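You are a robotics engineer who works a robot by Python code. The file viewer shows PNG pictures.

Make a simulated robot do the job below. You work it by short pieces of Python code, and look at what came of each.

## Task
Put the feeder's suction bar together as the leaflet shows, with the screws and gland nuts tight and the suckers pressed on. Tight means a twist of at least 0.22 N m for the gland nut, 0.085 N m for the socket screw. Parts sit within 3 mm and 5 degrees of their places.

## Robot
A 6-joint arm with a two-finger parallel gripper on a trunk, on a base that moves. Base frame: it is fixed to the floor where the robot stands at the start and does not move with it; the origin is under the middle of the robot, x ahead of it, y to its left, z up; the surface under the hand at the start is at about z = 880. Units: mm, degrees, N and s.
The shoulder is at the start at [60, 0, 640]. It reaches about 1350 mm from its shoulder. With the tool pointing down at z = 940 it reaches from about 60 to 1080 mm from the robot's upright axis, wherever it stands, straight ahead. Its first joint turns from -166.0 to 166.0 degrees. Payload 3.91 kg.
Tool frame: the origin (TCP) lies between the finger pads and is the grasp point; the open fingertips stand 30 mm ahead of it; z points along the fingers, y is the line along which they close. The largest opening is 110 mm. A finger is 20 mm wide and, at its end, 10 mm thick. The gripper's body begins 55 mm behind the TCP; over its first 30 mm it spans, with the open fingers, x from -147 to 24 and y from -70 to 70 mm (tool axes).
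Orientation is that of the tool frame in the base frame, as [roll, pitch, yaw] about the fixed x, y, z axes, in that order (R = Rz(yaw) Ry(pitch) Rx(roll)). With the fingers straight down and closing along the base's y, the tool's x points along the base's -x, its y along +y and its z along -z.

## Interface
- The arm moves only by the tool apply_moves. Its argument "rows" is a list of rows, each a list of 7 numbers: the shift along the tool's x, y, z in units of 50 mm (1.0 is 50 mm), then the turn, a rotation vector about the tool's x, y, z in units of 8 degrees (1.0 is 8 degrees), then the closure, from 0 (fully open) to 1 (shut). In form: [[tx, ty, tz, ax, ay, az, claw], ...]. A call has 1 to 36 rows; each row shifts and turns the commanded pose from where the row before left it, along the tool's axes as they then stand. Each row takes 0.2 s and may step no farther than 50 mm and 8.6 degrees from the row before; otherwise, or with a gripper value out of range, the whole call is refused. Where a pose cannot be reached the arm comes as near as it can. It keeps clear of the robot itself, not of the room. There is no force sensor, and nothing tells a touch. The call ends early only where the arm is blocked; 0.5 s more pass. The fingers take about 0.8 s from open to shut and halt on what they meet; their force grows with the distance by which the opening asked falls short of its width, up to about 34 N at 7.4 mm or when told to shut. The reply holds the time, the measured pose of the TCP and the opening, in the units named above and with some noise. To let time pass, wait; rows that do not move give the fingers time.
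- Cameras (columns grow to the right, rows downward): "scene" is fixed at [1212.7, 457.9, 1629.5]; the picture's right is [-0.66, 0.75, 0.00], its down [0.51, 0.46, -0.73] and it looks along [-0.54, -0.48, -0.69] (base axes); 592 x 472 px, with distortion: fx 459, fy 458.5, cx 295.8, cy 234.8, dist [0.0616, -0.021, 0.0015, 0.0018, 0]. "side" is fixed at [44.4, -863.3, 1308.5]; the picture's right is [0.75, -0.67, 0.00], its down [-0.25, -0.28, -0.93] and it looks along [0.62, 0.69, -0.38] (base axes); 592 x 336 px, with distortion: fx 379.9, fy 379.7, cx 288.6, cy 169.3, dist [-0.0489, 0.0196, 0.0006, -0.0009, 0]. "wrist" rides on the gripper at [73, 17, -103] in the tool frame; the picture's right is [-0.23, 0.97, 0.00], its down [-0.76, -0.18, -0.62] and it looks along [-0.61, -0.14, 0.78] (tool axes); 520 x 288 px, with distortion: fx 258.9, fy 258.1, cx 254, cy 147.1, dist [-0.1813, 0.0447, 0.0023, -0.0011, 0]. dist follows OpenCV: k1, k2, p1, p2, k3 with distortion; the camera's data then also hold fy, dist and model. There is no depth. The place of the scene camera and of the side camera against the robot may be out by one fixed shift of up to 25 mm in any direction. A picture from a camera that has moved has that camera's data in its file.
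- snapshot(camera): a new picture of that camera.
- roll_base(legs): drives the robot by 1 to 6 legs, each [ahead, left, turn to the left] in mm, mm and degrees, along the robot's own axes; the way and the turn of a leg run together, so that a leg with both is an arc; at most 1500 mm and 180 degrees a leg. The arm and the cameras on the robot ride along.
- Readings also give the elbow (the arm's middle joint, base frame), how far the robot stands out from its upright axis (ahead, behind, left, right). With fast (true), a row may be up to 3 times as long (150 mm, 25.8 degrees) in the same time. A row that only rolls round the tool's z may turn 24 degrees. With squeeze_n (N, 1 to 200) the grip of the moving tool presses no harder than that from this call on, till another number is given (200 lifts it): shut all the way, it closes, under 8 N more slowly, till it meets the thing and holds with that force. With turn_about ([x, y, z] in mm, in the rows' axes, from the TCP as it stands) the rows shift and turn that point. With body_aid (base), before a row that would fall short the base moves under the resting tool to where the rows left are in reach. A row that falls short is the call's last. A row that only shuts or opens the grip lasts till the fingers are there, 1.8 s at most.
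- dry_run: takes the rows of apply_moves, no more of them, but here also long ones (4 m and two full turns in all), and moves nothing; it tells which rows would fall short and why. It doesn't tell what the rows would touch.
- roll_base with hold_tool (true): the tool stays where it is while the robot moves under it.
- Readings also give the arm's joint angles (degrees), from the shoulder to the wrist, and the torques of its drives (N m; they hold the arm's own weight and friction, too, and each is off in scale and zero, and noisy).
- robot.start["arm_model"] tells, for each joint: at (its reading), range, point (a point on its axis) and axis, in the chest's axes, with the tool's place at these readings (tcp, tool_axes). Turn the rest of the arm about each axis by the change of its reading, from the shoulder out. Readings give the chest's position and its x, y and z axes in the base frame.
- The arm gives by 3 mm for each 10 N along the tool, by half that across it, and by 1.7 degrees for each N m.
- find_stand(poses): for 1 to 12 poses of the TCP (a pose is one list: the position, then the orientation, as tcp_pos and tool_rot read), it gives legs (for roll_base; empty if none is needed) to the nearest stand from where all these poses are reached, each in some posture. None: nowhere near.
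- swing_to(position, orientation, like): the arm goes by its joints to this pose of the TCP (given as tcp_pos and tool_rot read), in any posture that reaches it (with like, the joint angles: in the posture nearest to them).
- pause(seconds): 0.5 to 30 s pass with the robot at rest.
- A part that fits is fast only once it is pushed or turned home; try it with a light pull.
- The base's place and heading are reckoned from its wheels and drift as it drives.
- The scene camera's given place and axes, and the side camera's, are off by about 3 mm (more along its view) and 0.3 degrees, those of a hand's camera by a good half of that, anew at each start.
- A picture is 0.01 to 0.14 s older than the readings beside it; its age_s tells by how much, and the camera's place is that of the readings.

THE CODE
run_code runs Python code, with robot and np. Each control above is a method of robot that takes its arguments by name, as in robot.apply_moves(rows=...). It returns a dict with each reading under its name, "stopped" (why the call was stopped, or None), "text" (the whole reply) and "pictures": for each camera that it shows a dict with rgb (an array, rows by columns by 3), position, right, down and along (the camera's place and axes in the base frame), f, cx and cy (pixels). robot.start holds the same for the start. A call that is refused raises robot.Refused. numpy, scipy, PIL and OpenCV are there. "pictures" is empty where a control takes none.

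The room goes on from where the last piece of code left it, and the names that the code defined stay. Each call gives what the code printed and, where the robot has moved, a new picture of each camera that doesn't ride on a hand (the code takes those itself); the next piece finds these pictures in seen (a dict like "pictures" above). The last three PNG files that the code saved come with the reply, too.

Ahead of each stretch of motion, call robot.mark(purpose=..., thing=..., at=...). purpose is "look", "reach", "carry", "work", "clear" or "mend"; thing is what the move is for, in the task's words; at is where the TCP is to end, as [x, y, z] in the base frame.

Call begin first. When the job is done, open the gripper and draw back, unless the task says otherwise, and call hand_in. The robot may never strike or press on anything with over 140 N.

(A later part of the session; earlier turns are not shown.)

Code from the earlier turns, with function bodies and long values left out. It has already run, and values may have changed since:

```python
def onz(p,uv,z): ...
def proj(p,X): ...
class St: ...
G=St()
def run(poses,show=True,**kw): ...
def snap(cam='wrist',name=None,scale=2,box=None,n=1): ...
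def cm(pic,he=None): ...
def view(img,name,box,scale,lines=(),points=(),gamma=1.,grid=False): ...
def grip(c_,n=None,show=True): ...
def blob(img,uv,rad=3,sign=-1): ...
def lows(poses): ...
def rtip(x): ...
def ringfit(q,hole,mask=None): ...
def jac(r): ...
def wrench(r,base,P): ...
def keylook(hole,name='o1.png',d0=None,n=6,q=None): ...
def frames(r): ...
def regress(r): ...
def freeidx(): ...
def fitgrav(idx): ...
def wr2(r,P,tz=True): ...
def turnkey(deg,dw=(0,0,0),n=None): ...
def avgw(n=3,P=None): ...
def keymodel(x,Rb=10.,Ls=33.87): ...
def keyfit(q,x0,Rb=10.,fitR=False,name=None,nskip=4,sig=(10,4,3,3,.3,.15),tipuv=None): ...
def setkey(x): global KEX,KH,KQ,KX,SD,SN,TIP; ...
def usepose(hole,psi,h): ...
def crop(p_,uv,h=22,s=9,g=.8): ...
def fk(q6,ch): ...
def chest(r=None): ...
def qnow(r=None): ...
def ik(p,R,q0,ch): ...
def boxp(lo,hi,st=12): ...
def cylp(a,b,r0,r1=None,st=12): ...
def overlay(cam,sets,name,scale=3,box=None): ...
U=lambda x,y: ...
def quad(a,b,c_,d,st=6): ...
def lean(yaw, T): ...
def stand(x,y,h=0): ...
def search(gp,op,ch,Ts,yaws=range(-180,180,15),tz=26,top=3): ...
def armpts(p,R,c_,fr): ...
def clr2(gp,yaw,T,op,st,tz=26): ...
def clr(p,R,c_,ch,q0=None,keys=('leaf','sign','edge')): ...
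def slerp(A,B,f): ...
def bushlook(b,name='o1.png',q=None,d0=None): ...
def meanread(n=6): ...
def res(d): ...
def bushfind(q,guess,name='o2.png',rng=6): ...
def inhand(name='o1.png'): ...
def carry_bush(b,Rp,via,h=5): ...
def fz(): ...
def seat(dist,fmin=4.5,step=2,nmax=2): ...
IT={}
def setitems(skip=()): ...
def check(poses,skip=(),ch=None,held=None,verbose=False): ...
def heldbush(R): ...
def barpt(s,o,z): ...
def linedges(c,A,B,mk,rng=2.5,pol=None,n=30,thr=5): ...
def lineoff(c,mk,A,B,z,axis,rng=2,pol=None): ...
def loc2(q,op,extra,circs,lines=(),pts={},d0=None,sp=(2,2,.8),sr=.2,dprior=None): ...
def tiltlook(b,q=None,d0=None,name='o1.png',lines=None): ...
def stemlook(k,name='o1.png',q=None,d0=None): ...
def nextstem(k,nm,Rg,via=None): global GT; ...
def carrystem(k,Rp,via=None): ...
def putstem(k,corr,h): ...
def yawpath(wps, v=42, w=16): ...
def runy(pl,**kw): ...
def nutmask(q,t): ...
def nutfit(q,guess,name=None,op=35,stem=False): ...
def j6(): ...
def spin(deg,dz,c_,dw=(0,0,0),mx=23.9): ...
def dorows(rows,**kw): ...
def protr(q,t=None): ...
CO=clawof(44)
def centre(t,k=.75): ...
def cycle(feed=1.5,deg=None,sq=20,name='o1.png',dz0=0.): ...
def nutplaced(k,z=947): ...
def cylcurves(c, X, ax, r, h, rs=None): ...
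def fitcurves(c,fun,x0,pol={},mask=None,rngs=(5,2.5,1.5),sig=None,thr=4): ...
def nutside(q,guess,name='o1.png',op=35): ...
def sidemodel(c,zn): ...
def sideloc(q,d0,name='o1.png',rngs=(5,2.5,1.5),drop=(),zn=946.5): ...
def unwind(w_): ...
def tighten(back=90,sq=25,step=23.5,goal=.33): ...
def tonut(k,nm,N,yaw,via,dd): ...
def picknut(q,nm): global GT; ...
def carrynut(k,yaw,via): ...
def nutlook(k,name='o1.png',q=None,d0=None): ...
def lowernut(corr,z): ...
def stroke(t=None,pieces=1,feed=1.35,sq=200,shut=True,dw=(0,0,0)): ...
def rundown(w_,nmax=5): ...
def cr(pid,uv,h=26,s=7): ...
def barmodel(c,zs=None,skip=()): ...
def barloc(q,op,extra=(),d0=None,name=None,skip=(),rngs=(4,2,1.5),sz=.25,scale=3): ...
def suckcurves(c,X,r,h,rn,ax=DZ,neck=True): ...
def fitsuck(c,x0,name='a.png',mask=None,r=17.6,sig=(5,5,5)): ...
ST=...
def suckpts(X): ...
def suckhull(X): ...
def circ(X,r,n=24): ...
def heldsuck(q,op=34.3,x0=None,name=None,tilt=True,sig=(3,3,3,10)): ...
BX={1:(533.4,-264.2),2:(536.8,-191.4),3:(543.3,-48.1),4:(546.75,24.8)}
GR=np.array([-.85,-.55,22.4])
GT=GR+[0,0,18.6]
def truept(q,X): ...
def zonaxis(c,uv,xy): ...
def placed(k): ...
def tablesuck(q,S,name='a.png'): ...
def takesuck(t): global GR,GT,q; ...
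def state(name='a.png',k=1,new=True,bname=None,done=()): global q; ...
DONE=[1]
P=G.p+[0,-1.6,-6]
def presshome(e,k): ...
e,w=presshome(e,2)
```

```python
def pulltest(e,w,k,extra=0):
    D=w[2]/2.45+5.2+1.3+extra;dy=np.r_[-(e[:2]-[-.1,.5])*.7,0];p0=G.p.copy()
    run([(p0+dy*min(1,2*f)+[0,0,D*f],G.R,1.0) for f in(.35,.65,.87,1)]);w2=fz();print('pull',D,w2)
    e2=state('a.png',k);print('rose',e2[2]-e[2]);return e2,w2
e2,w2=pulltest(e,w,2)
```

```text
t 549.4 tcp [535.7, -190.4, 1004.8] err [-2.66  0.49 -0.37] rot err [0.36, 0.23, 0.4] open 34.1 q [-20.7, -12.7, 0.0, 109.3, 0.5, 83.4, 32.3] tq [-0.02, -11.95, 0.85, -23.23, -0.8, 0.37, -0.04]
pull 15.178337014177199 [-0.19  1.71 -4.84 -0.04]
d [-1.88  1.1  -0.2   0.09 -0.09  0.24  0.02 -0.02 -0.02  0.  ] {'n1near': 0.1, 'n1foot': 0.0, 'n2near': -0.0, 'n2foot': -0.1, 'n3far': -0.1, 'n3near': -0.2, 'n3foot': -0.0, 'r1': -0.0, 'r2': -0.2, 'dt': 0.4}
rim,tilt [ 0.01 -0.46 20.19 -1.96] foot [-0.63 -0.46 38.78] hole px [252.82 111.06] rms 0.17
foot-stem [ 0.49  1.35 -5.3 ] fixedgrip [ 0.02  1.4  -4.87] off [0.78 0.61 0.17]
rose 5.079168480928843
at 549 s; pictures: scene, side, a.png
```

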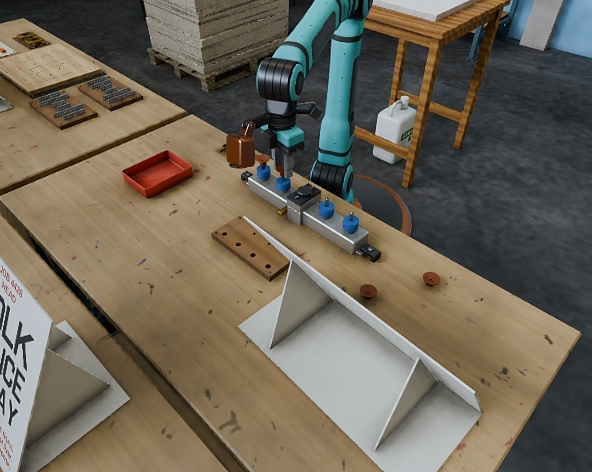

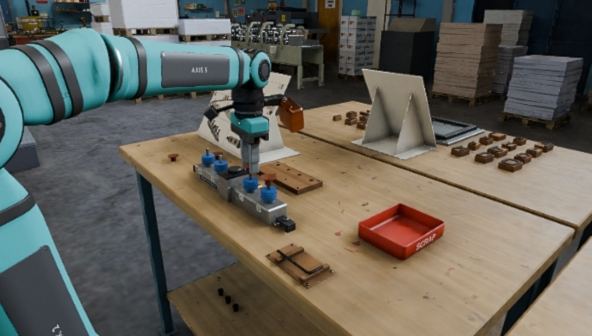

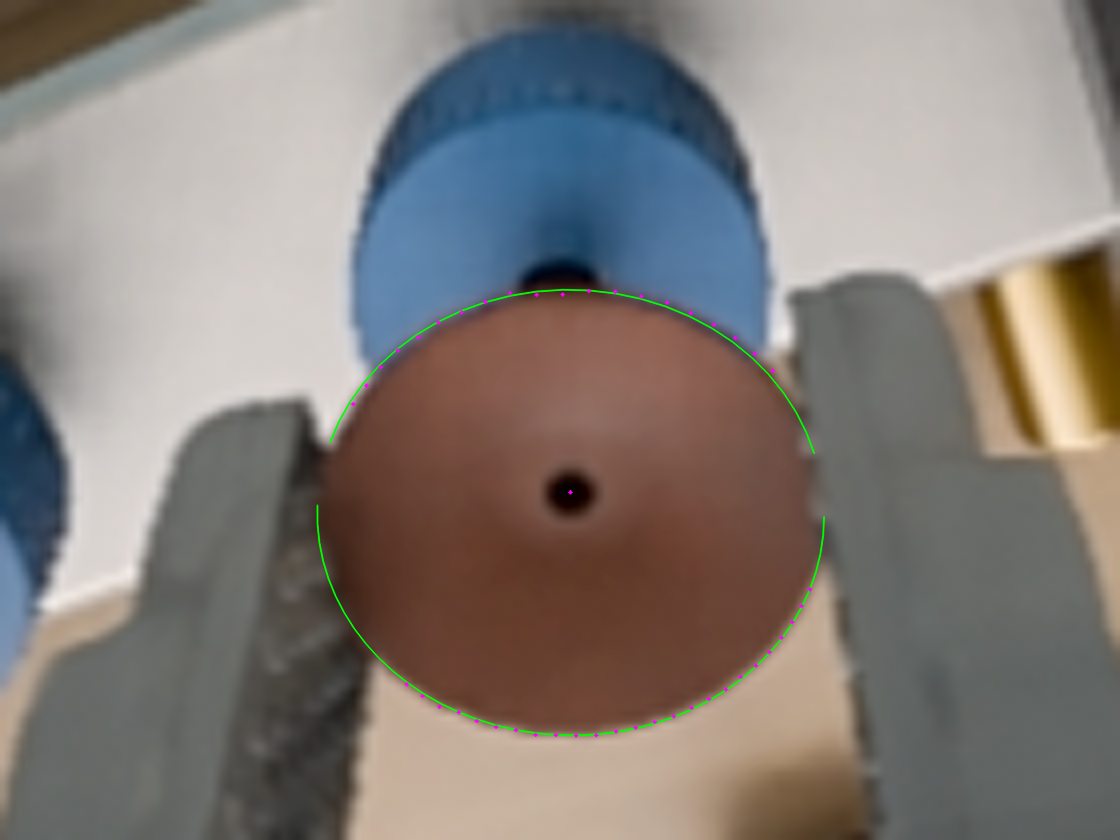

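```python
def setdown(e2,w2,k):
    D=-w2[2]/2.4+5.2+1.5;dy=np.r_[-(e2[:2]-[-.1,.5])*.5,0];p0=G.p.copy();P=p0+dy-[0,0,D]
    robot.mark(purpose='work',thing='sucker',at=P.tolist())
    run([(p0+dy-[0,0,D*.55],G.R,1.0),(P,G.R,1.0)]);print(fz())
    robot.mark(purpose='clear',thing='sucker',at=(G.p+[0,0,30]).tolist());grip(CO);return state(None,k)
setdown(e2,w2,2);DONE.append(2)
SC=np.array([652,152,895.3]);SD_=np.array([535.5,231,895.3])
dC=np.array([-4.5,0,3.]);P=SC+[0,0,42.5]-dC
for ye in(150,160,170):
    pl=yawpath([(G.p+[0,0,34],None,None),(G.p+[5,60,52],30,None),([570,40,1040],ye-25,None),([615,120,1005],ye,None),(P+[-6,-4,22],ye,None),(P,ye,None)])
    m=check(pl[0]+[(P-[0,0,21],lean(ye,0),CO)],skip=['suckC','st2']);print(ye,m)
placed(2)
```

```text
t 550.1 tcp [535.4, -190.5, 1001.7] err [-2.9   0.84  5.24] rot err [0.67, 0.27, 0.4] open 34.1 q [-20.5, -12.7, 0.0, 109.8, 0.8, 82.9, 32.0] tq [2.14, -9.01, 0.93, -18.14, -1.35, 0.56, -0.08]
[-0.28  4.27  3.54 -0.07]
t 550.6 tcp [534.6, -192.2, 998.3] err [-3.7  -0.86  1.84] rot err [0.08, 0.39, 0.4] open 43.8 q [-20.7, -12.7, 0.0, 109.9, 0.2, 82.9, 32.3] tq [-0.81, -9.3, 0.92, -20.72, -0.44, 0.36, 0.05]
d [-1.84  0.12  1.65 -0.27 -0.01  0.26  0.   -0.01 -0.03  0.  ] {'n1near': 0.1, 'n1foot': -0.1, 'n2near': -0.0, 'n2foot': -0.1, 'n3far': -0.0, 'n3near': -0.1, 'n3foot': -0.1, 'r1': 0.0, 'r2': -0.2, 'dt': 0.4}
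rim,tilt [ 0.73  0.35 17.45 -1.01] foot [ 0.41  0.35 36.05] hole px [253.97 112.11] rms 0.15
foot-stem [-0.43  0.69 -9.44] fixedgrip [ -0.06  -0.28 -11.73] off [ 1.85  0.98 -0.19]
16 rows {'leaf': (25, 'fing', 15), 'items': (24, 'fing', 0)} lowest (87, 'servo', 15) q min [-43, -12, 84, 0, 77, -108] max [-20, 16, 108, 0, 87, 32]
150 24
17 rows {'leaf': (27, 'cam', 16), 'items': (24, 'fing', 0)} lowest (87, 'servo', 16) q min [-43, -12, 84, 0, 77, -118] max [-20, 16, 108, 0, 87, 32]
160 24
18 rows {'leaf': (24, 'cam', 17), 'items': (24, 'fing', 0)} lowest (87, 'servo', 17) q min [-42, -12, 84, 0, 77, -128] max [-20, 16, 108, 0, 87, 32]
170 24
at 551 s; pictures: scene, side
```

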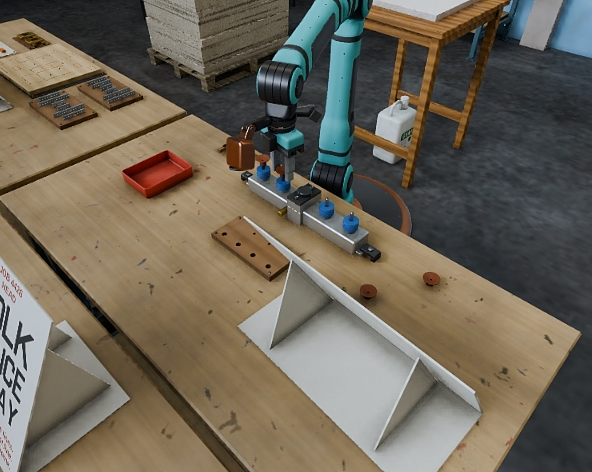

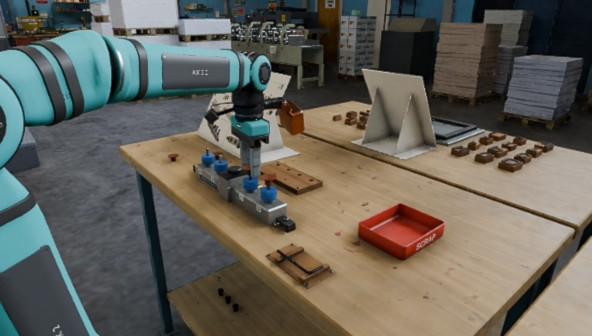

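```python
ye=160
pl=yawpath([(G.p+[0,0,34],None,None),(G.p+[5,60,52],30,None),([570,40,1040],ye-25,None),([615,120,1005],ye,None),(P+[-6,-4,22],ye,None),(P,ye,None)])
m=check(pl[0],skip=['suckC','st2','sk2'],verbose=True)
print([ (np.round(p_-G.p,0).tolist()) for p_,_,_ in pl[0][:3]])
robot.mark(purpose='reach',thing='sucker',at=(SC+[0,0,23]).tolist())
runy(pl)
q=snap(n=3);q['d']=np.zeros(6);c=cm(q);view(q['rgb'],'b.png',(0,0,520,288),2,[proj(c,circ(SC-dC,17.6))],gamma=.8)
x,t=tablesuck(q,SC-dC)
```

```text
0 [ 538. -191. 1019.] {'leaf': (150, 'body'), 'sign': (150, 'body'), 'edge': (150, 'elbow'), 'items': (24, 'fing')} (192, 'servo')
1 [ 540. -176. 1035.] {'leaf': (150, 'body'), 'sign': (150, 'body'), 'edge': (150, 'elbow'), 'items': (46, 'fing')} (208, 'servo')
2 [ 541. -154. 1042.] {'leaf': (150, 'body'), 'sign': (150, 'body'), 'edge': (150, 'elbow'), 'items': (54, 'fing')} (215, 'servo')
3 [ 543. -132. 1048.] {'leaf': (150, 'body'), 'sign': (150, 'body'), 'edge': (150, 'elbow'), 'items': (61, 'fing')} (222, 'servo')
4 [ 547. -106. 1047.] {'leaf': (133, 'orange'), 'sign': (150, 'body'), 'edge': (150, 'elbow'), 'items': (51, 'fing')} (221, 'servo')
5 [ 551.  -81. 1046.] {'leaf': (147, 'orange'), 'sign': (150, 'body'), 'edge': (150, 'elbow'), 'items': (43, 'fing')} (219, 'servo')
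6 [ 555.  -56. 1045.] {'leaf': (150, 'body'), 'sign': (150, 'body'), 'edge': (150, 'elbow'), 'items': (41, 'fing')} (218, 'servo')
7 [ 559.  -31. 1044.] {'leaf': (150, 'body'), 'sign': (150, 'body'), 'edge': (150, 'elbow'), 'items': (39, 'fing')} (217, 'servo')
8 [ 563.   -6. 1042.] {'leaf': (150, 'body'), 'sign': (150, 'body'), 'edge': (150, 'elbow'), 'items': (43, 'fing')} (216, 'servo')
9 [ 567.   19. 1041.] {'leaf': (145, 'fing'), 'sign': (150, 'body'), 'edge': (150, 'elbow'), 'items': (37, 'fing')} (214, 'servo')
10 [ 573.   46. 1037.] {'leaf': (143, 'fing'), 'sign': (150, 'body'), 'edge': (150, 'elbow'), 'items': (33, 'fing')} (211, 'servo')
11 [ 592.   79. 1023.] {'leaf': (126, 'fing'), 'sign': (150, 'body'), 'edge': (150, 'elbow'), 'items': (39, 'fing')} (196, 'servo')
12 [ 610.  112. 1009.] {'leaf': (109, 'fing'), 'sign': (150, 'body'), 'edge': (150, 'elbow'), 'items': (64, 'fing')} (182, 'servo')
13 [631. 133. 983.] {'leaf': (81, 'cam'), 'sign': (150, 'body'), 'edge': (150, 'elbow'), 'items': (59, 'fing')} (156, 'servo')
14 [652. 149. 952.] {'leaf': (50, 'cam'), 'sign': (150, 'body'), 'edge': (150, 'elbow'), 'items': (67, 'fing')} (125, 'servo')
15 [656. 152. 935.] {'leaf': (37, 'cam'), 'sign': (150, 'body'), 'edge': (150, 'elbow'), 'items': (71, 'fing')} (108, 'servo')
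16 rows {'leaf': (37, 'cam', 15), 'items': (24, 'fing', 0)} lowest (108, 'servo', 15) q min [-43, -12, 84, 0, 79, -118] max [-20, 16, 108, 0, 87, 32]
[[0.0, 0.0, 22.0], [1.0, 16.0, 39.0], [3.0, 38.0, 45.0]]
t 554.3 tcp [651.3, 153.5, 936.8] err [-5.2  1.5  2. ] rot err [0.42, 0.27, 0.4] open 43.8 q [-42.7, 15.2, 0.0, 85.3, 0.4, 79.3, -117.8] tq [-0.05, -39.55, 1.0, -19.85, -0.19, 0.54, 0.02]
fit [654.95 151.05 893.67] rms 0.17 {'far': (40, 0.0), 'near': (21, 0.04)}
hole [655.04 150.93 888.27]
tool [-1.13  1.43 41.13]
at 554 s; pictures: scene, side, b.png, a.png
```

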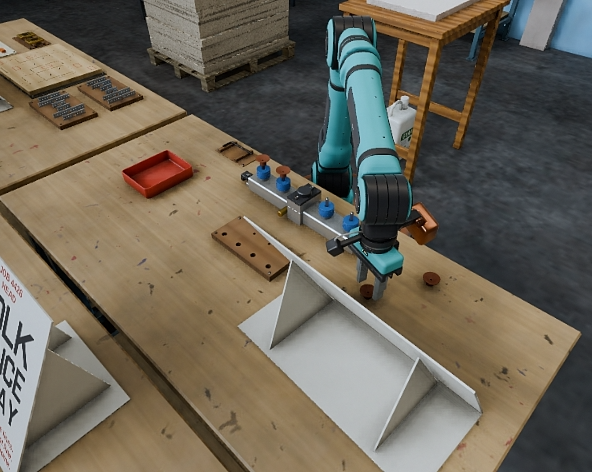

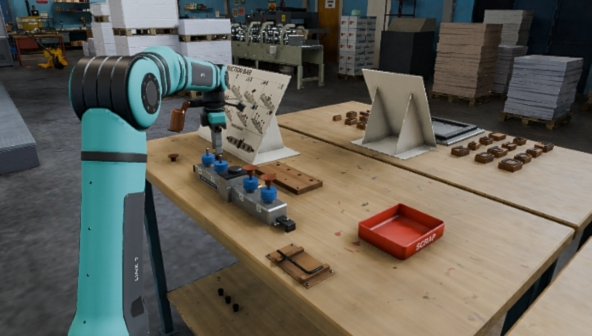

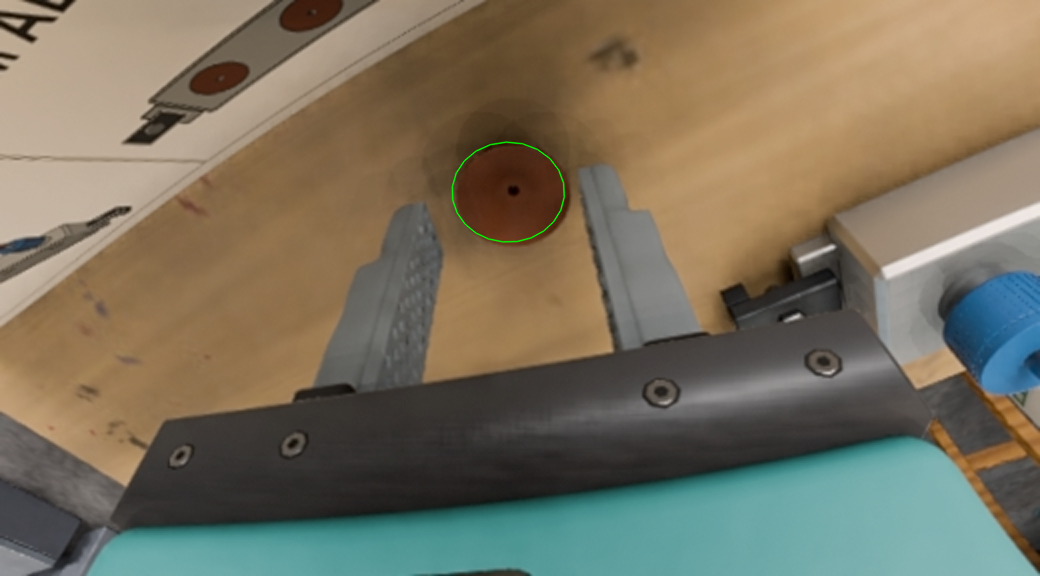

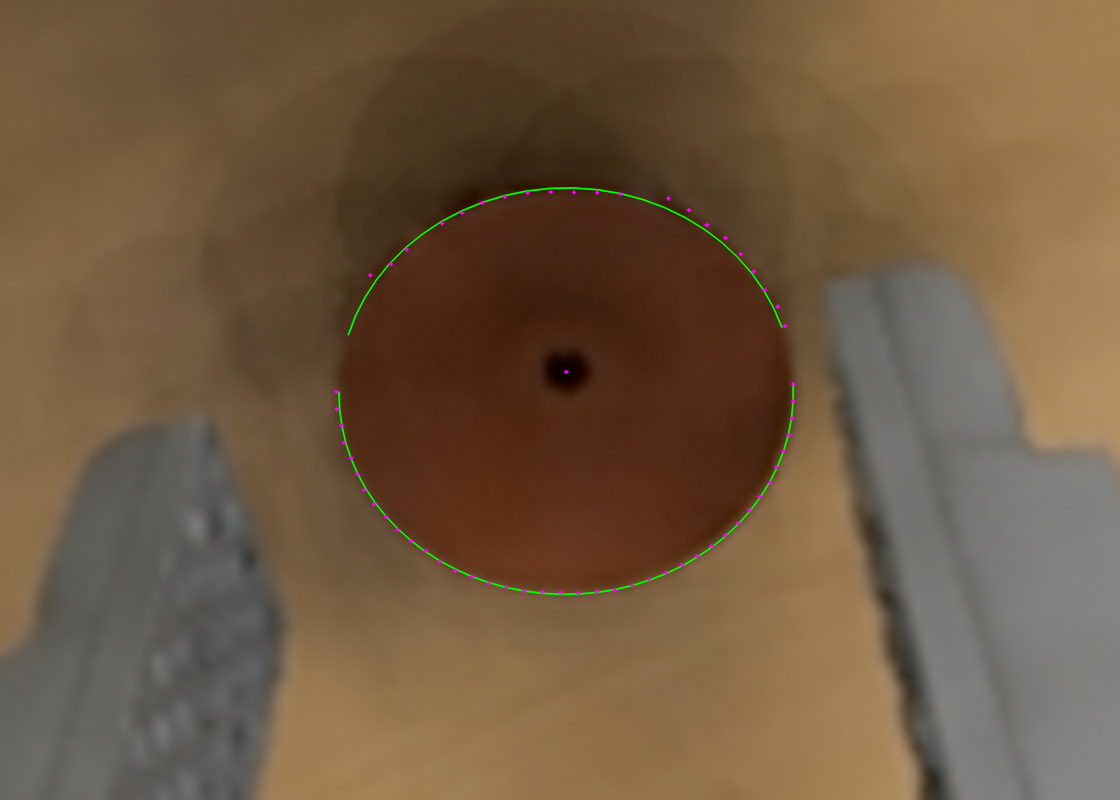

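```python
xs=takesuck(t);IT.pop('suckC',None)
ST[3]=np.array([543.2,-47.8,970.8])
ye=172;P=ST[3]+[0,0,7]-lean(ye,0)@GT-np.array([-3,-.3,2.5]);print(P)
pl=yawpath([(G.p+[-8,-6,36],None,None),(G.p+[-45,-70,108],164,None),(P+[22,40,18],ye,None),(P,ye,None)])
m=check(pl[0],held=suckpts(GR),skip=['st3']);print(m)
if m>10 and 33<G.r['opening']<36 and abs(xs[3])<4:
    robot.mark(purpose='carry',thing='sucker',at=P.tolist());runy(pl);print(fz())
    OFF=np.array([.8,.5,0]);e=state('a.png',3,True,'b.png')
```

```text
t 556.1 tcp [650.6, 150.6, 919.2] err [-4.18  0.02  3.13] rot err [0.42, 0.27, 0.4] open 43.8 q [-42.7, 15.1, 0.0, 87.4, 0.4, 77.3, -117.9] tq [-0.4, -38.97, 0.93, -20.54, -0.25, 0.58, 0.05]
t 557.2 tcp [650.3, 150.6, 919.7] err [-4.48  0.02  3.63] rot err [0.17, 0.47, 0.5] open 35.1 q [-42.7, 15.2, 0.0, 87.3, 0.4, 77.5, -117.9] tq [-0.59, -39.34, 0.81, -20.43, -0.27, 0.51, -0.02]
[-0.38 -0.22  0.32 -0.01]
rim,tilt [-0.17 -0.29 22.17 -0.32] foot [-0.27 -0.29 40.77] hole px [253.25 109.25] rms 0.09
[ 546.76  -47.92 1016.77]
8 rows {'leaf': (44, 'cam', 0), 'items': (34, 'fing', 5), 'held': (28, '', 7)} lowest (111, 'servo', 0) q min [-42, -5, 86, 0, 79, -138] max [-34, 15, 101, 0, 86, -118]
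28
t 559.3 tcp [542.5, -48.5, 1018.5] err [-4.26 -0.58  1.73] rot err [0.27, 0.47, 0.4] open 35.1 q [-34.8, -5.7, 0.0, 101.3, 0.4, 84.5, -137.6] tq [-0.37, -16.74, 0.97, -20.49, -0.29, 0.57, -0.02]
[-0.25 -0.1  -0.05 -0.01]
d [-2.27 -2.42  2.36  0.39  0.13  0.39  0.    0.05  0.02 -0.01] {'n2near': 0.1, 'n2foot': 0.2, 'n3near': 0.5, 'n3foot': -0.0, 'n4far': -0.3, 'n4near': -0.2, 'n4foot': 0.0, 'r1': -0.1, 'r2': -0.3, 'dt': 0.7}
rim,tilt [-0.03 -0.26 22.06 -0.12] foot [-0.07 -0.26 40.66] hole px [253.32 108.67] rms 0.08
foot-stem [ 0.72 -1.9   6.98] fixedgrip [ 0.63 -1.85  6.87] off [ 1.99 -1.85  0.63]
at 559 s; pictures: scene, side, b.png, a.png
```

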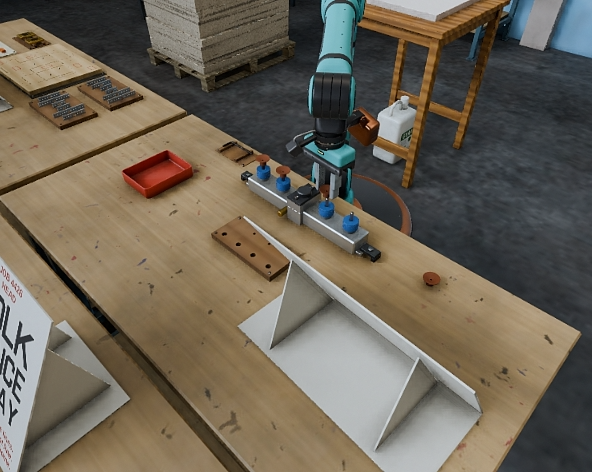

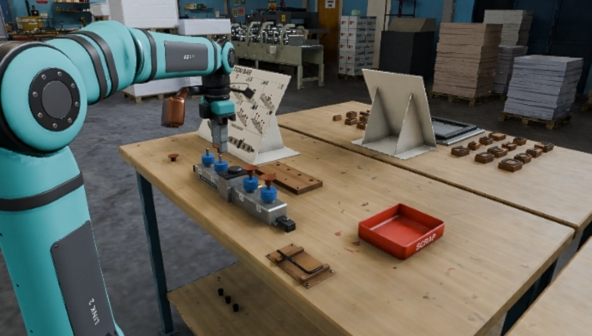

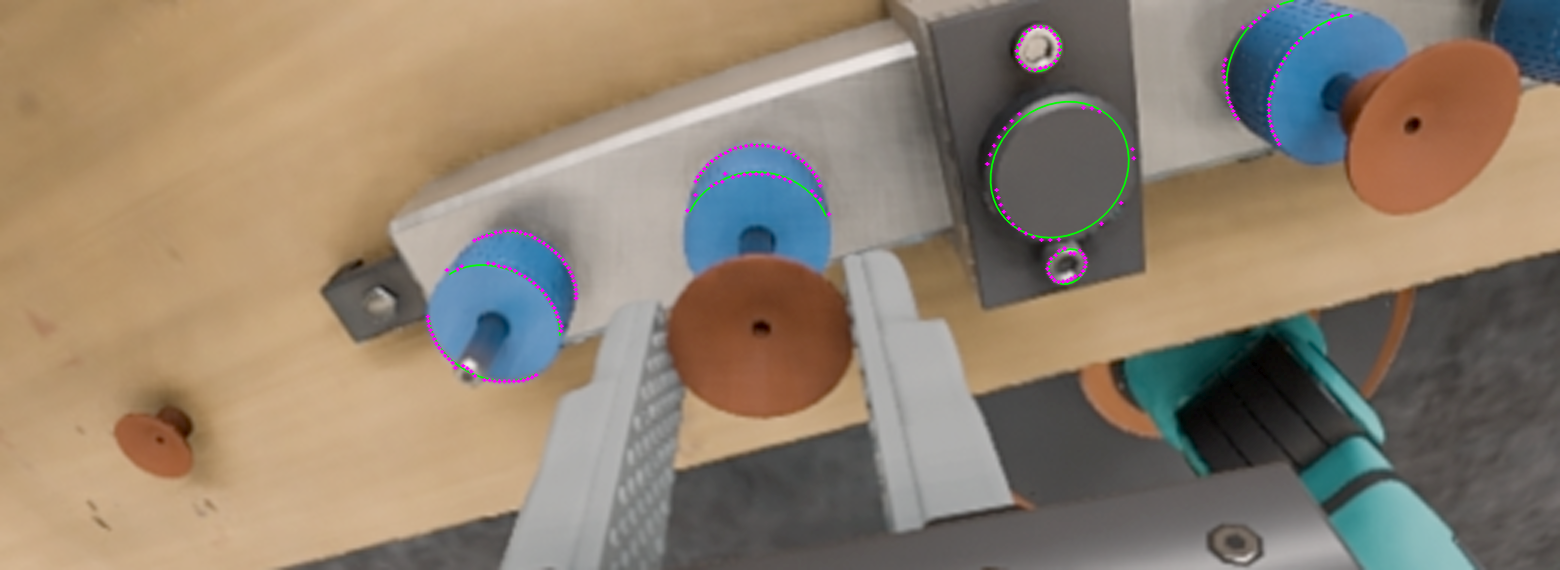

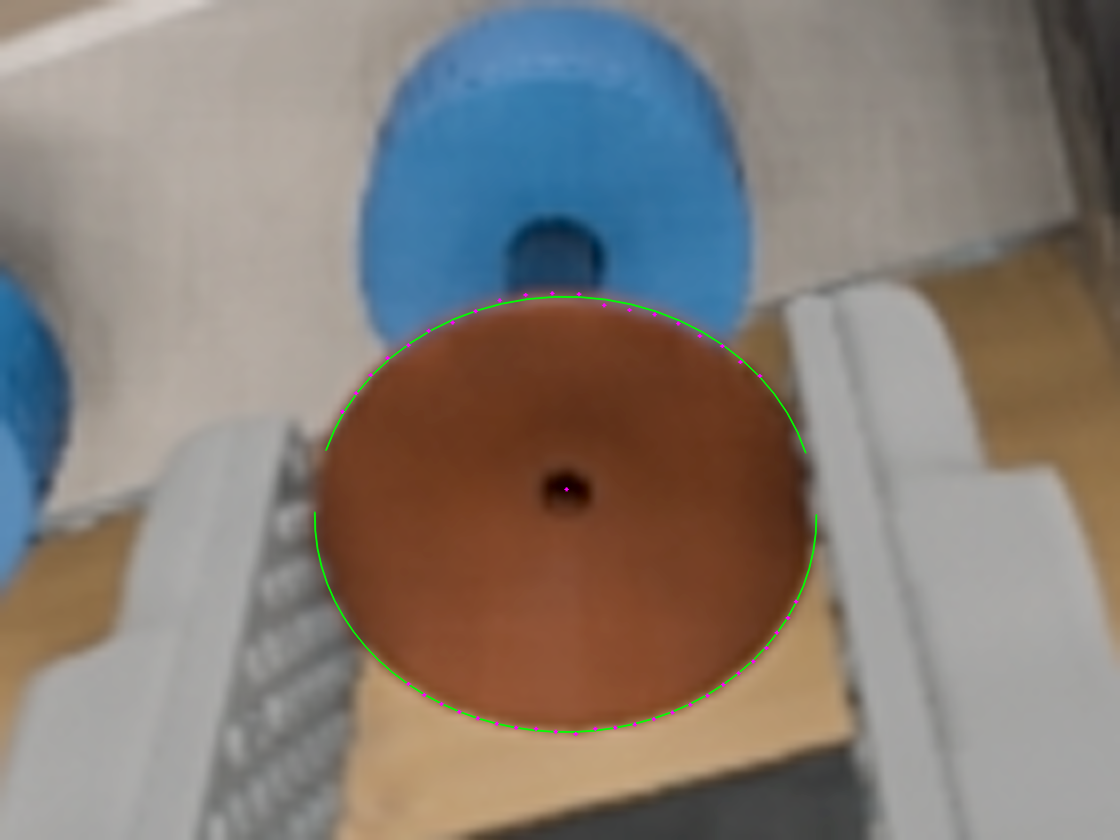

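```python
P=G.p+[-.5,1.5,-e[2]+.8]
robot.mark(purpose='work',thing='sucker',at=(P-[0,0,11]).tolist())
run([(G.p+(P-G.p)*[1,1,.5],G.R,G.c),(P,G.R,G.c)]);print(fz());OFF=np.array([1.5,-1.,.3])
e=state('a.png',3)
c=cm(q);L=[proj(c,circ(ST[4],2.9)),proj(c,circ(np.r_[BX[4],947.5],3.85))];uv=proj(c,ST[4]);view(q['rgb'],'b.png',(uv[0]-30,uv[1]-40,uv[0]+40,uv[1]+20),12,L,gamma=.8)
uv=proj(c,SD_-[0,0,5.4]);h=blob(q['rgb'],uv,2);print('D',uv,h,onz(c,h,889.9));view(q['rgb'],'c.png',(uv[0]-30,uv[1]-25,uv[0]+30,uv[1]+25),10,[proj(c,circ(SD_,17.7))],[h[None]])
```

```text
t 560.1 tcp [542.7, -46.3, 1013.5] err [-3.56  0.12  2.8 ] rot err [0.05, 0.4, 0.3] open 35.1 q [-35.0, -5.5, 0.0, 101.7, 0.3, 84.0, -137.3] tq [-0.72, -17.02, 0.77, -19.89, -0.31, 0.53, 0.02]
[-0.32 -0.13  0.75  0.03]
d [-1.74 -1.02  3.02 -0.14  0.09  0.32  0.    1.15  0.02 -0.01] {'n2near': -0.1, 'n2foot': 0.2, 'n3near': 0.5, 'n3foot': 0.0, 'n4far': -0.2, 'n4near': -0.1, 'n4foot': -0.1, 'r1': -0.1, 'r2': -0.3, 'dt': 1.1}
rim,tilt [-0.   -0.24 22.02 -0.04] foot [-0.02 -0.24 40.62] hole px [253.29 108.64] rms 0.09
foot-stem [0.84 0.6  1.6 ] fixedgrip [0.7  0.67 1.45] off [ 1.83 -1.15  0.22]
D [ 50.13 149.54] [ 50.96 148.93] [535.76 228.95 889.9 ]
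at 560 s; pictures: scene, side, a.png, b.png, c.png
```

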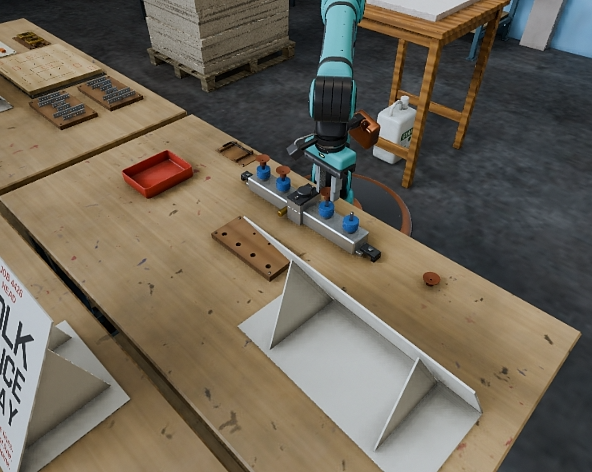

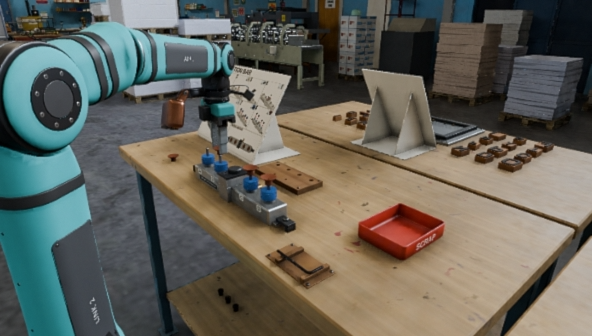

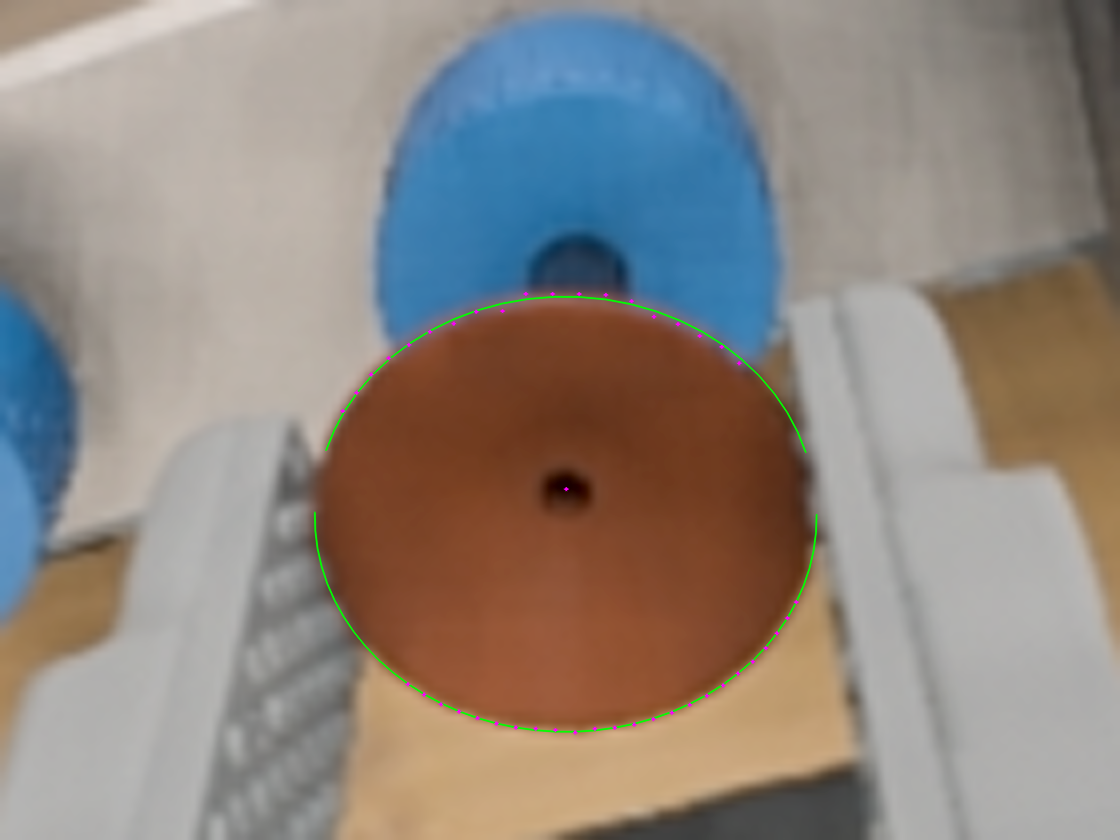

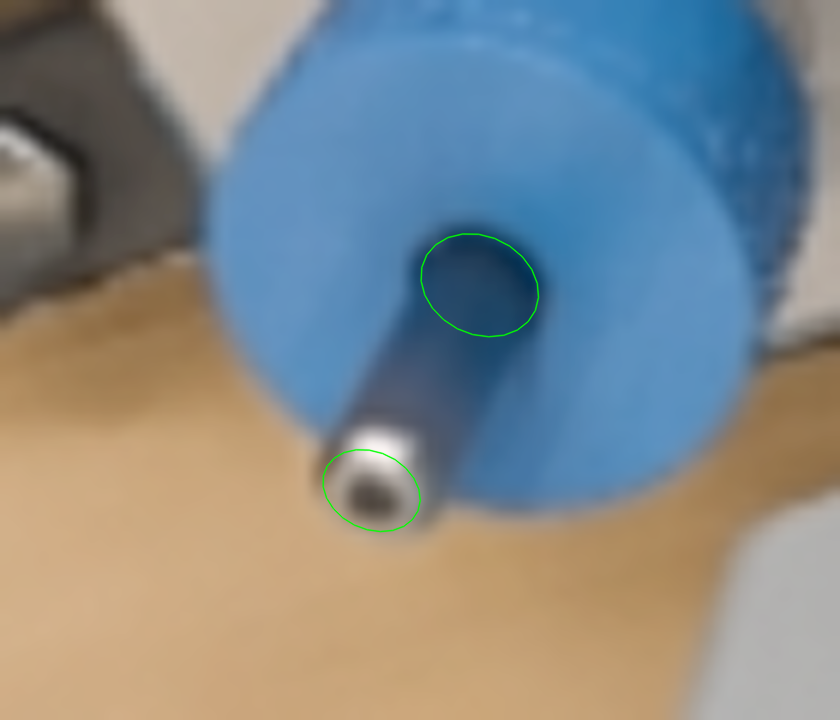

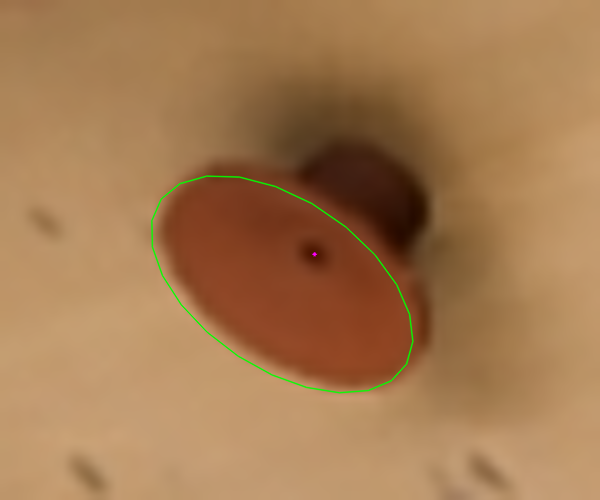

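```python
dd=np.array([-.6,-.8,0])
run([(G.p+dd+[0,0,-.4],G.R,G.c),(G.p+dd+[0,0,-3],G.R,G.c),(G.p+dd+[0,0,-6],G.R,G.c)]);print(fz())
e=state('a.png',3)
```

```text
t 561.0 tcp [541.6, -48.6, 1009.3] err [-4.06 -1.38  4.6 ] rot err [0.05, 0.4, 0.3] open 35.1 q [-34.9, -5.5, 0.0, 102.3, 0.4, 83.4, -137.4] tq [0.32, -17.27, 1.45, -20.64, -0.25, 0.46, -0.05]
[-0.56 -0.34 -0.31 -0.03]
d [-2.17 -1.16  3.8  -0.24  0.1  -0.14  0.   -0.    2.95 -0.  ] {'n2near': 0.0, 'n2foot': -0.1, 'n3near': 0.0, 'n3foot': -0.0, 'n4far': -0.2, 'n4near': -0.1, 'n4foot': -0.0, 'r1': -0.8, 'r2': -0.7, 'dt': 0.1}
rim,tilt [-0.06 -0.27 22.22 -0.59] foot [-0.25 -0.27 40.82] hole px [253.27 108.66] rms 0.09
foot-stem [-0.43 -0.34 -3.82] fixedgrip [-0.35 -0.34 -3.77] off [ 1.89  0.21 -0.8 ]
at 561 s; pictures: scene, side, a.png
```

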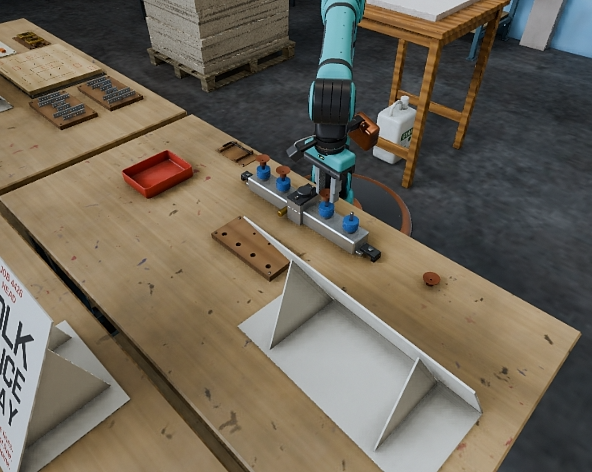

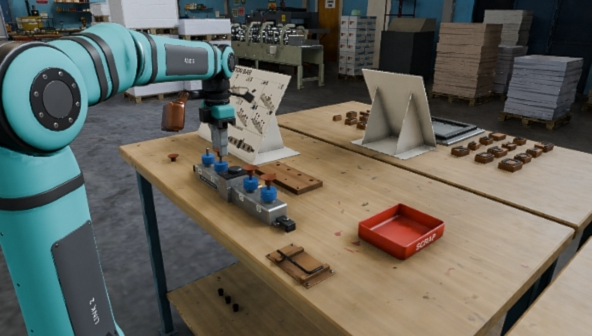

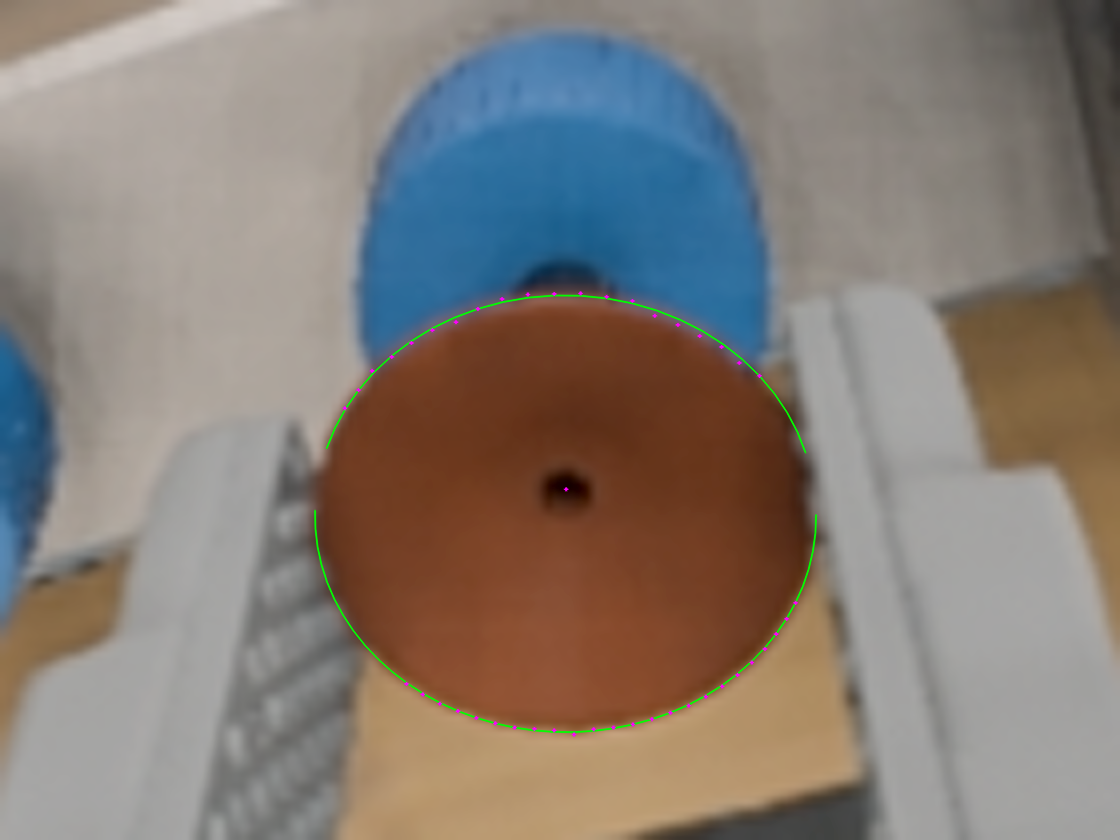

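```python
OFF=np.array([1.8,-.7,0])
e,w=presshome(np.r_[-.1,.5,e[2]-.5],3);z0=G.r['tcp_pos'][2]
```

```text
t 562.2 tcp [541.0, -46.2, 1003.4] err [-4.66  1.02 12.23] rot err [0.44, 0.24, 0.4] open 34.1 q [-34.9, -5.6, 0.0, 103.1, 0.6, 82.3, -137.5] tq [1.54, -7.51, 1.15, -9.89, -1.17, 0.99, -0.02]
[-1.09  3.65 18.25 -0.02]
d [-2.34 -0.31  9.79 -0.13 -0.04 -0.01 -0.   -0.    0.01 -2.17] {'n2near': 0.2, 'n2foot': -0.4, 'n3near': 0.0, 'n3foot': -0.0, 'n4far': -0.3, 'n4near': -0.2, 'n4foot': -0.1, 'r1': -0.4, 'r2': -0.3, 'dt': 1.2}
rim,tilt [-0.16 -0.31 22.39 -1.57] foot [-0.67 -0.31 40.98] hole px [253.28 108.6 ] rms 0.10
foot-stem [ -0.91   0.69 -11.52] fixedgrip [ -0.41   0.6  -11.31] off [ 2.32 -1.33 -2.44]
at 562 s; pictures: scene, side, a.png
```

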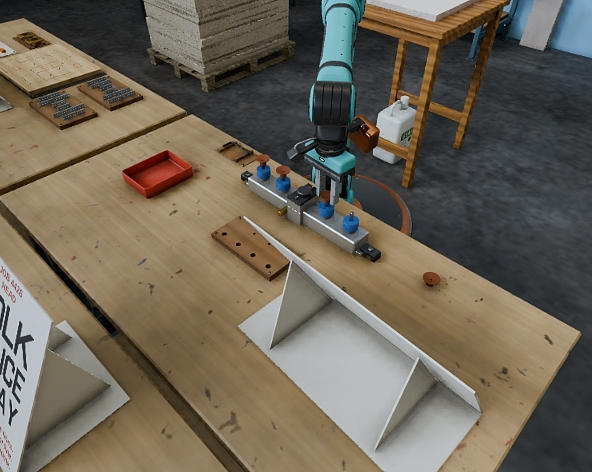

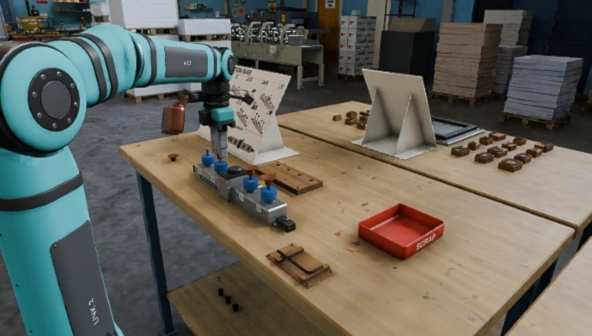

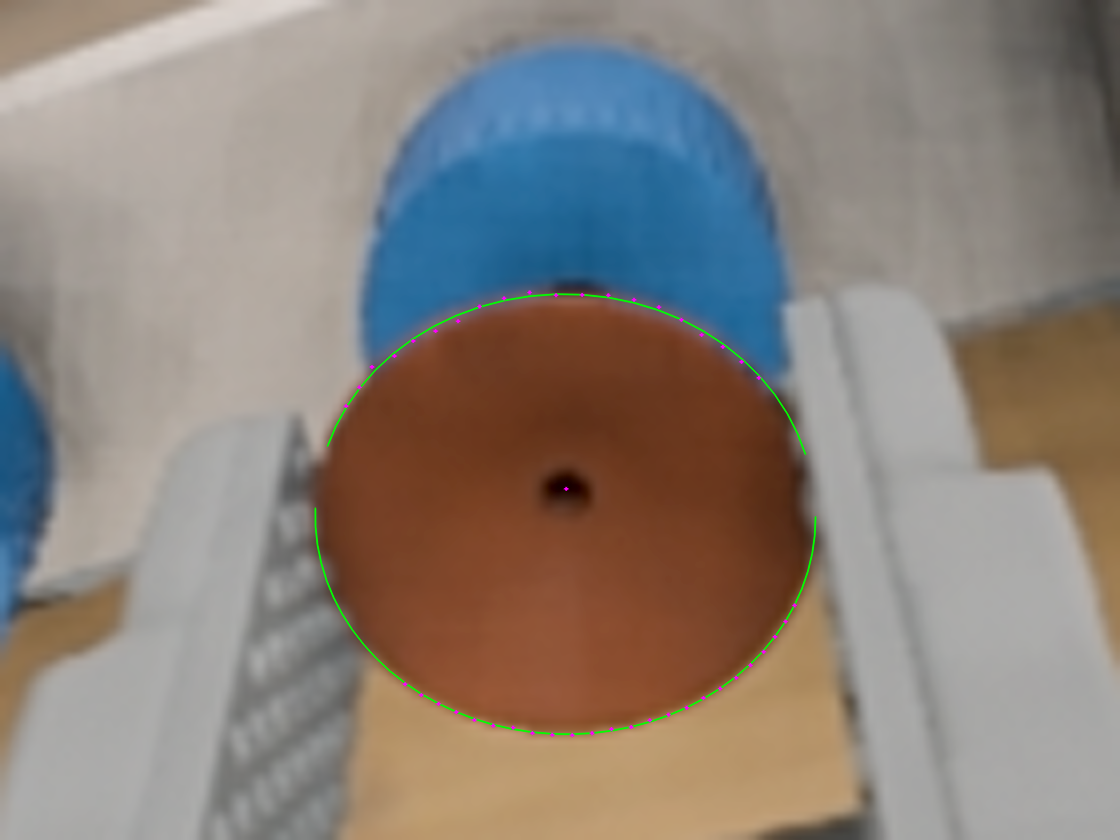

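```python
def pulltest2(w,k):
    z0=G.r['tcp_pos'][2];D=w[2]/2.3+5.2+1.6;dy=np.r_[np.clip(w[:2]*.2,-.8,.8),0];p0=G.p.copy()
    run([(p0+dy*min(1,2*f)+[0,0,D*f],G.R,1.0) for f in(.35,.65,.87,1)]);w2=fz();print('pull',D,w2,'rose',G.r['tcp_pos'][2]-z0)
    e2=state('a.png',k);return e2,w2
OFF=np.array([2,-1,-1.])
e2,w2=pulltest2(w,3)
```

```text
t 563.3 tcp [541.7, -46.4, 1007.1] err [-3.74  0.09  1.2 ] rot err [0.15, 0.38, 0.3] open 34.1 q [-35.1, -5.6, 0.0, 102.5, 0.2, 83.1, -137.2] tq [-0.02, -19.7, 0.7, -22.72, -0.42, 0.9, 0.0]
pull 14.733091976663149 [ 0.57  1.11 -4.65  0.01] rose 3.7000000000000455
d [-1.5  -1.3   1.09  0.2  -0.08  0.39 -0.    0.03  0.01 -0.  ] {'n2near': -0.1, 'n2foot': 0.2, 'n3near': 0.1, 'n3foot': 0.0, 'n4far': -0.3, 'n4near': -0.3, 'n4foot': -0.1, 'r1': -0.3, 'r2': -0.3, 'dt': -0.0}
rim,tilt [-0.22 -0.34 22.47 -2.05] foot [-0.88 -0.34 41.06] hole px [253.26 108.58] rms 0.09
foot-stem [-0.47  0.72 -5.57] fixedgrip [ 0.24  0.57 -5.28] off [ 2.25 -1.39 -0.11]
at 563 s; pictures: scene, side, a.png
```

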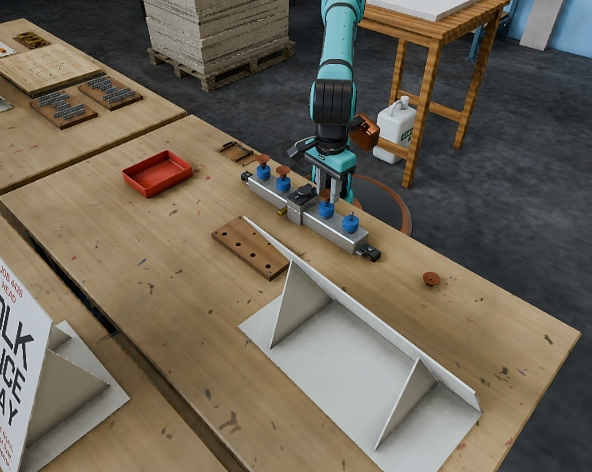

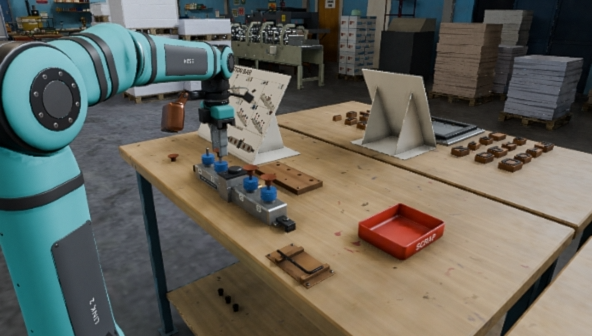

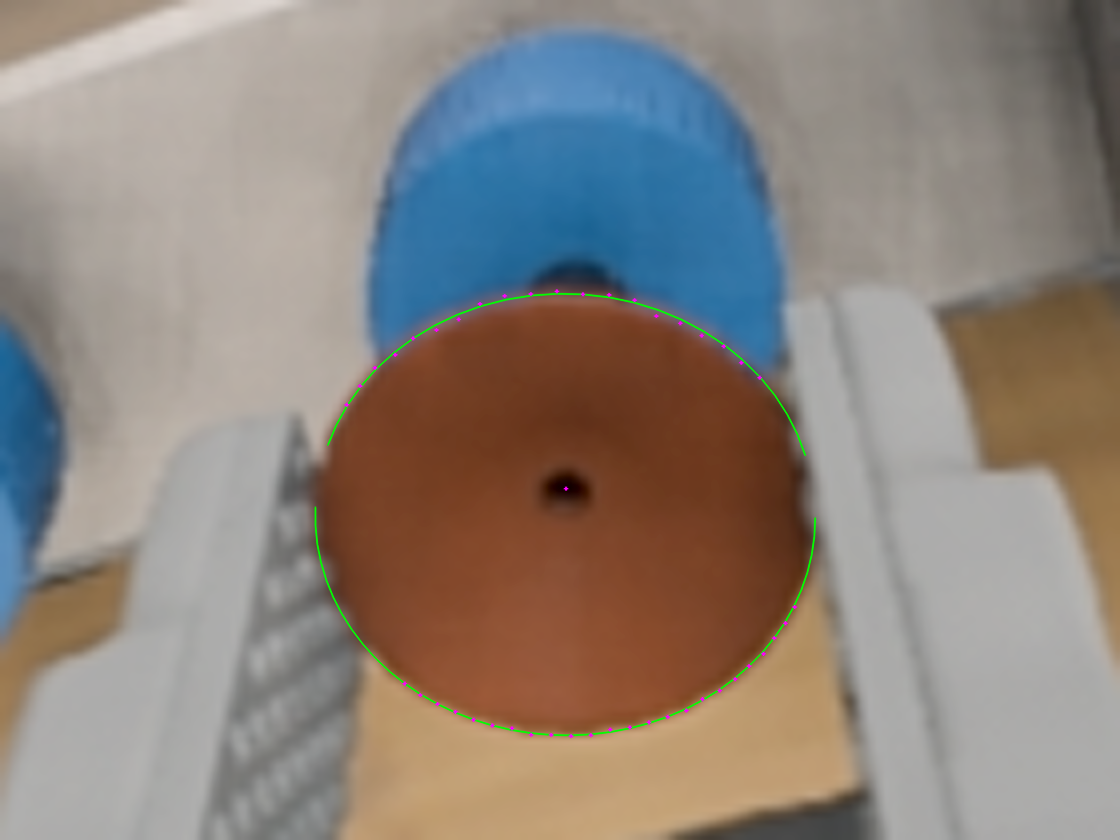

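```python
def setdown(w2,k):
    D=-w2[2]/2.4+5.2+1.5;dy=np.r_[np.clip(w2[:2]*.15,-.5,.5),0];p0=G.p.copy();P=p0+dy-[0,0,D]
    robot.mark(purpose='work',thing='sucker',at=P.tolist())
    run([(p0+dy-[0,0,D*.55],G.R,1.0),(P,G.R,1.0)]);print(fz())
    robot.mark(purpose='clear',thing='sucker',at=(G.p+[0,0,30]).tolist());grip(CO);return state(None,k)
setdown(w2,3);DONE.append(3)
SD_=np.array([535.7,229.5,895.3]);dD=np.array([-3.5,0,2.5]);P=SD_+[0,0,42.5]-dD;ye=168
pl=yawpath([(G.p+[0,0,34],None,None),(G.p+[0,60,40],None,None),(P+[2,-90,82],ye,None),(P+[0,-8,20],ye,None),(P,ye,None)])
m=check(pl[0]+[(P-[0,0,21],lean(ye,0),CO)],skip=['suckD','st3']);print(m,[np.round(p_-G.p,0).tolist() for p_,_,_ in pl[0][:3]]);placed(3)
if m>15:
    robot.mark(purpose='reach',thing='sucker',at=(SD_+[0,0,23]).tolist());runy(pl)
    q=snap(n=3);q['d']=np.zeros(6);c=cm(q);view(q['rgb'],'b.png',(0,0,520,288),2,[proj(c,circ(SD_-dD,17.6))],gamma=.8)
    x,t=tablesuck(q,SD_-dD)
```

```text
t 563.9 tcp [541.7, -46.2, 1002.3] err [-3.83  0.13  5.04] rot err [-0.04, 0.41, 0.4] open 34.1 q [-35.1, -5.5, 0.0, 102.9, 0.2, 82.7, -137.3] tq [0.35, -16.08, 0.52, -18.29, -0.74, 0.4, 0.02]
[-1.67  1.07  3.44  0.02]
t 564.6 tcp [541.8, -46.8, 1000.0] err [-3.73 -0.47  2.74] rot err [-0.04, 0.41, 0.4] open 44.5 q [-35.1, -5.5, 0.0, 103.1, 0.3, 82.5, -137.3] tq [-0.06, -17.44, 0.87, -19.53, -0.26, 0.6, -0.09]
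d [-1.32 -1.74  2.78  0.26  0.    0.36 -0.    0.05  0.02 -0.01] {'n2near': 0.0, 'n2foot': 0.2, 'n3near': 0.2, 'n3foot': -0.1, 'n4far': -0.3, 'n4near': -0.3, 'n4foot': 0.0, 'r1': -0.4, 'r2': -0.5, 'dt': 1.1}
rim,tilt [-0.9   0.28 20.13 -1.53] foot [-1.39  0.28 38.72] hole px [254.57 111.55] rms 0.09
foot-stem [ -0.85  -0.08 -10.18] fixedgrip [  0.44   0.34 -12.22] off [ 2.41 -1.27  0.04]
11 rows {'items': (26, 'fing', 3)} lowest (88, 'servo', 10) q min [-53, -5, 87, 0, 76, -137] max [-35, 14, 101, 0, 86, -115]
26 [[0.0, 0.0, 21.0], [0.0, 25.0, 37.0], [-0.0, 64.0, 39.0]]
t 567.0 tcp [535.7, 229.1, 939.5] err [-3.5 -0.4  4.2] rot err [0.0, -0.0, 0.2] open 44.5 q [-53.5, 13.1, 0.0, 87.9, 0.0, 78.8, -114.7] tq [-0.35, -37.48, 0.58, -19.98, -0.14, 0.52, -0.06]
fit [537.26 232.35 893.85] rms 0.29 {'far': (40, 0.09), 'near': (26, -0.07)}
hole [537.27 232.34 888.45]
tool [-2.49 -2.39 41.45]
at 567 s; pictures: scene, side, b.png, a.png
```

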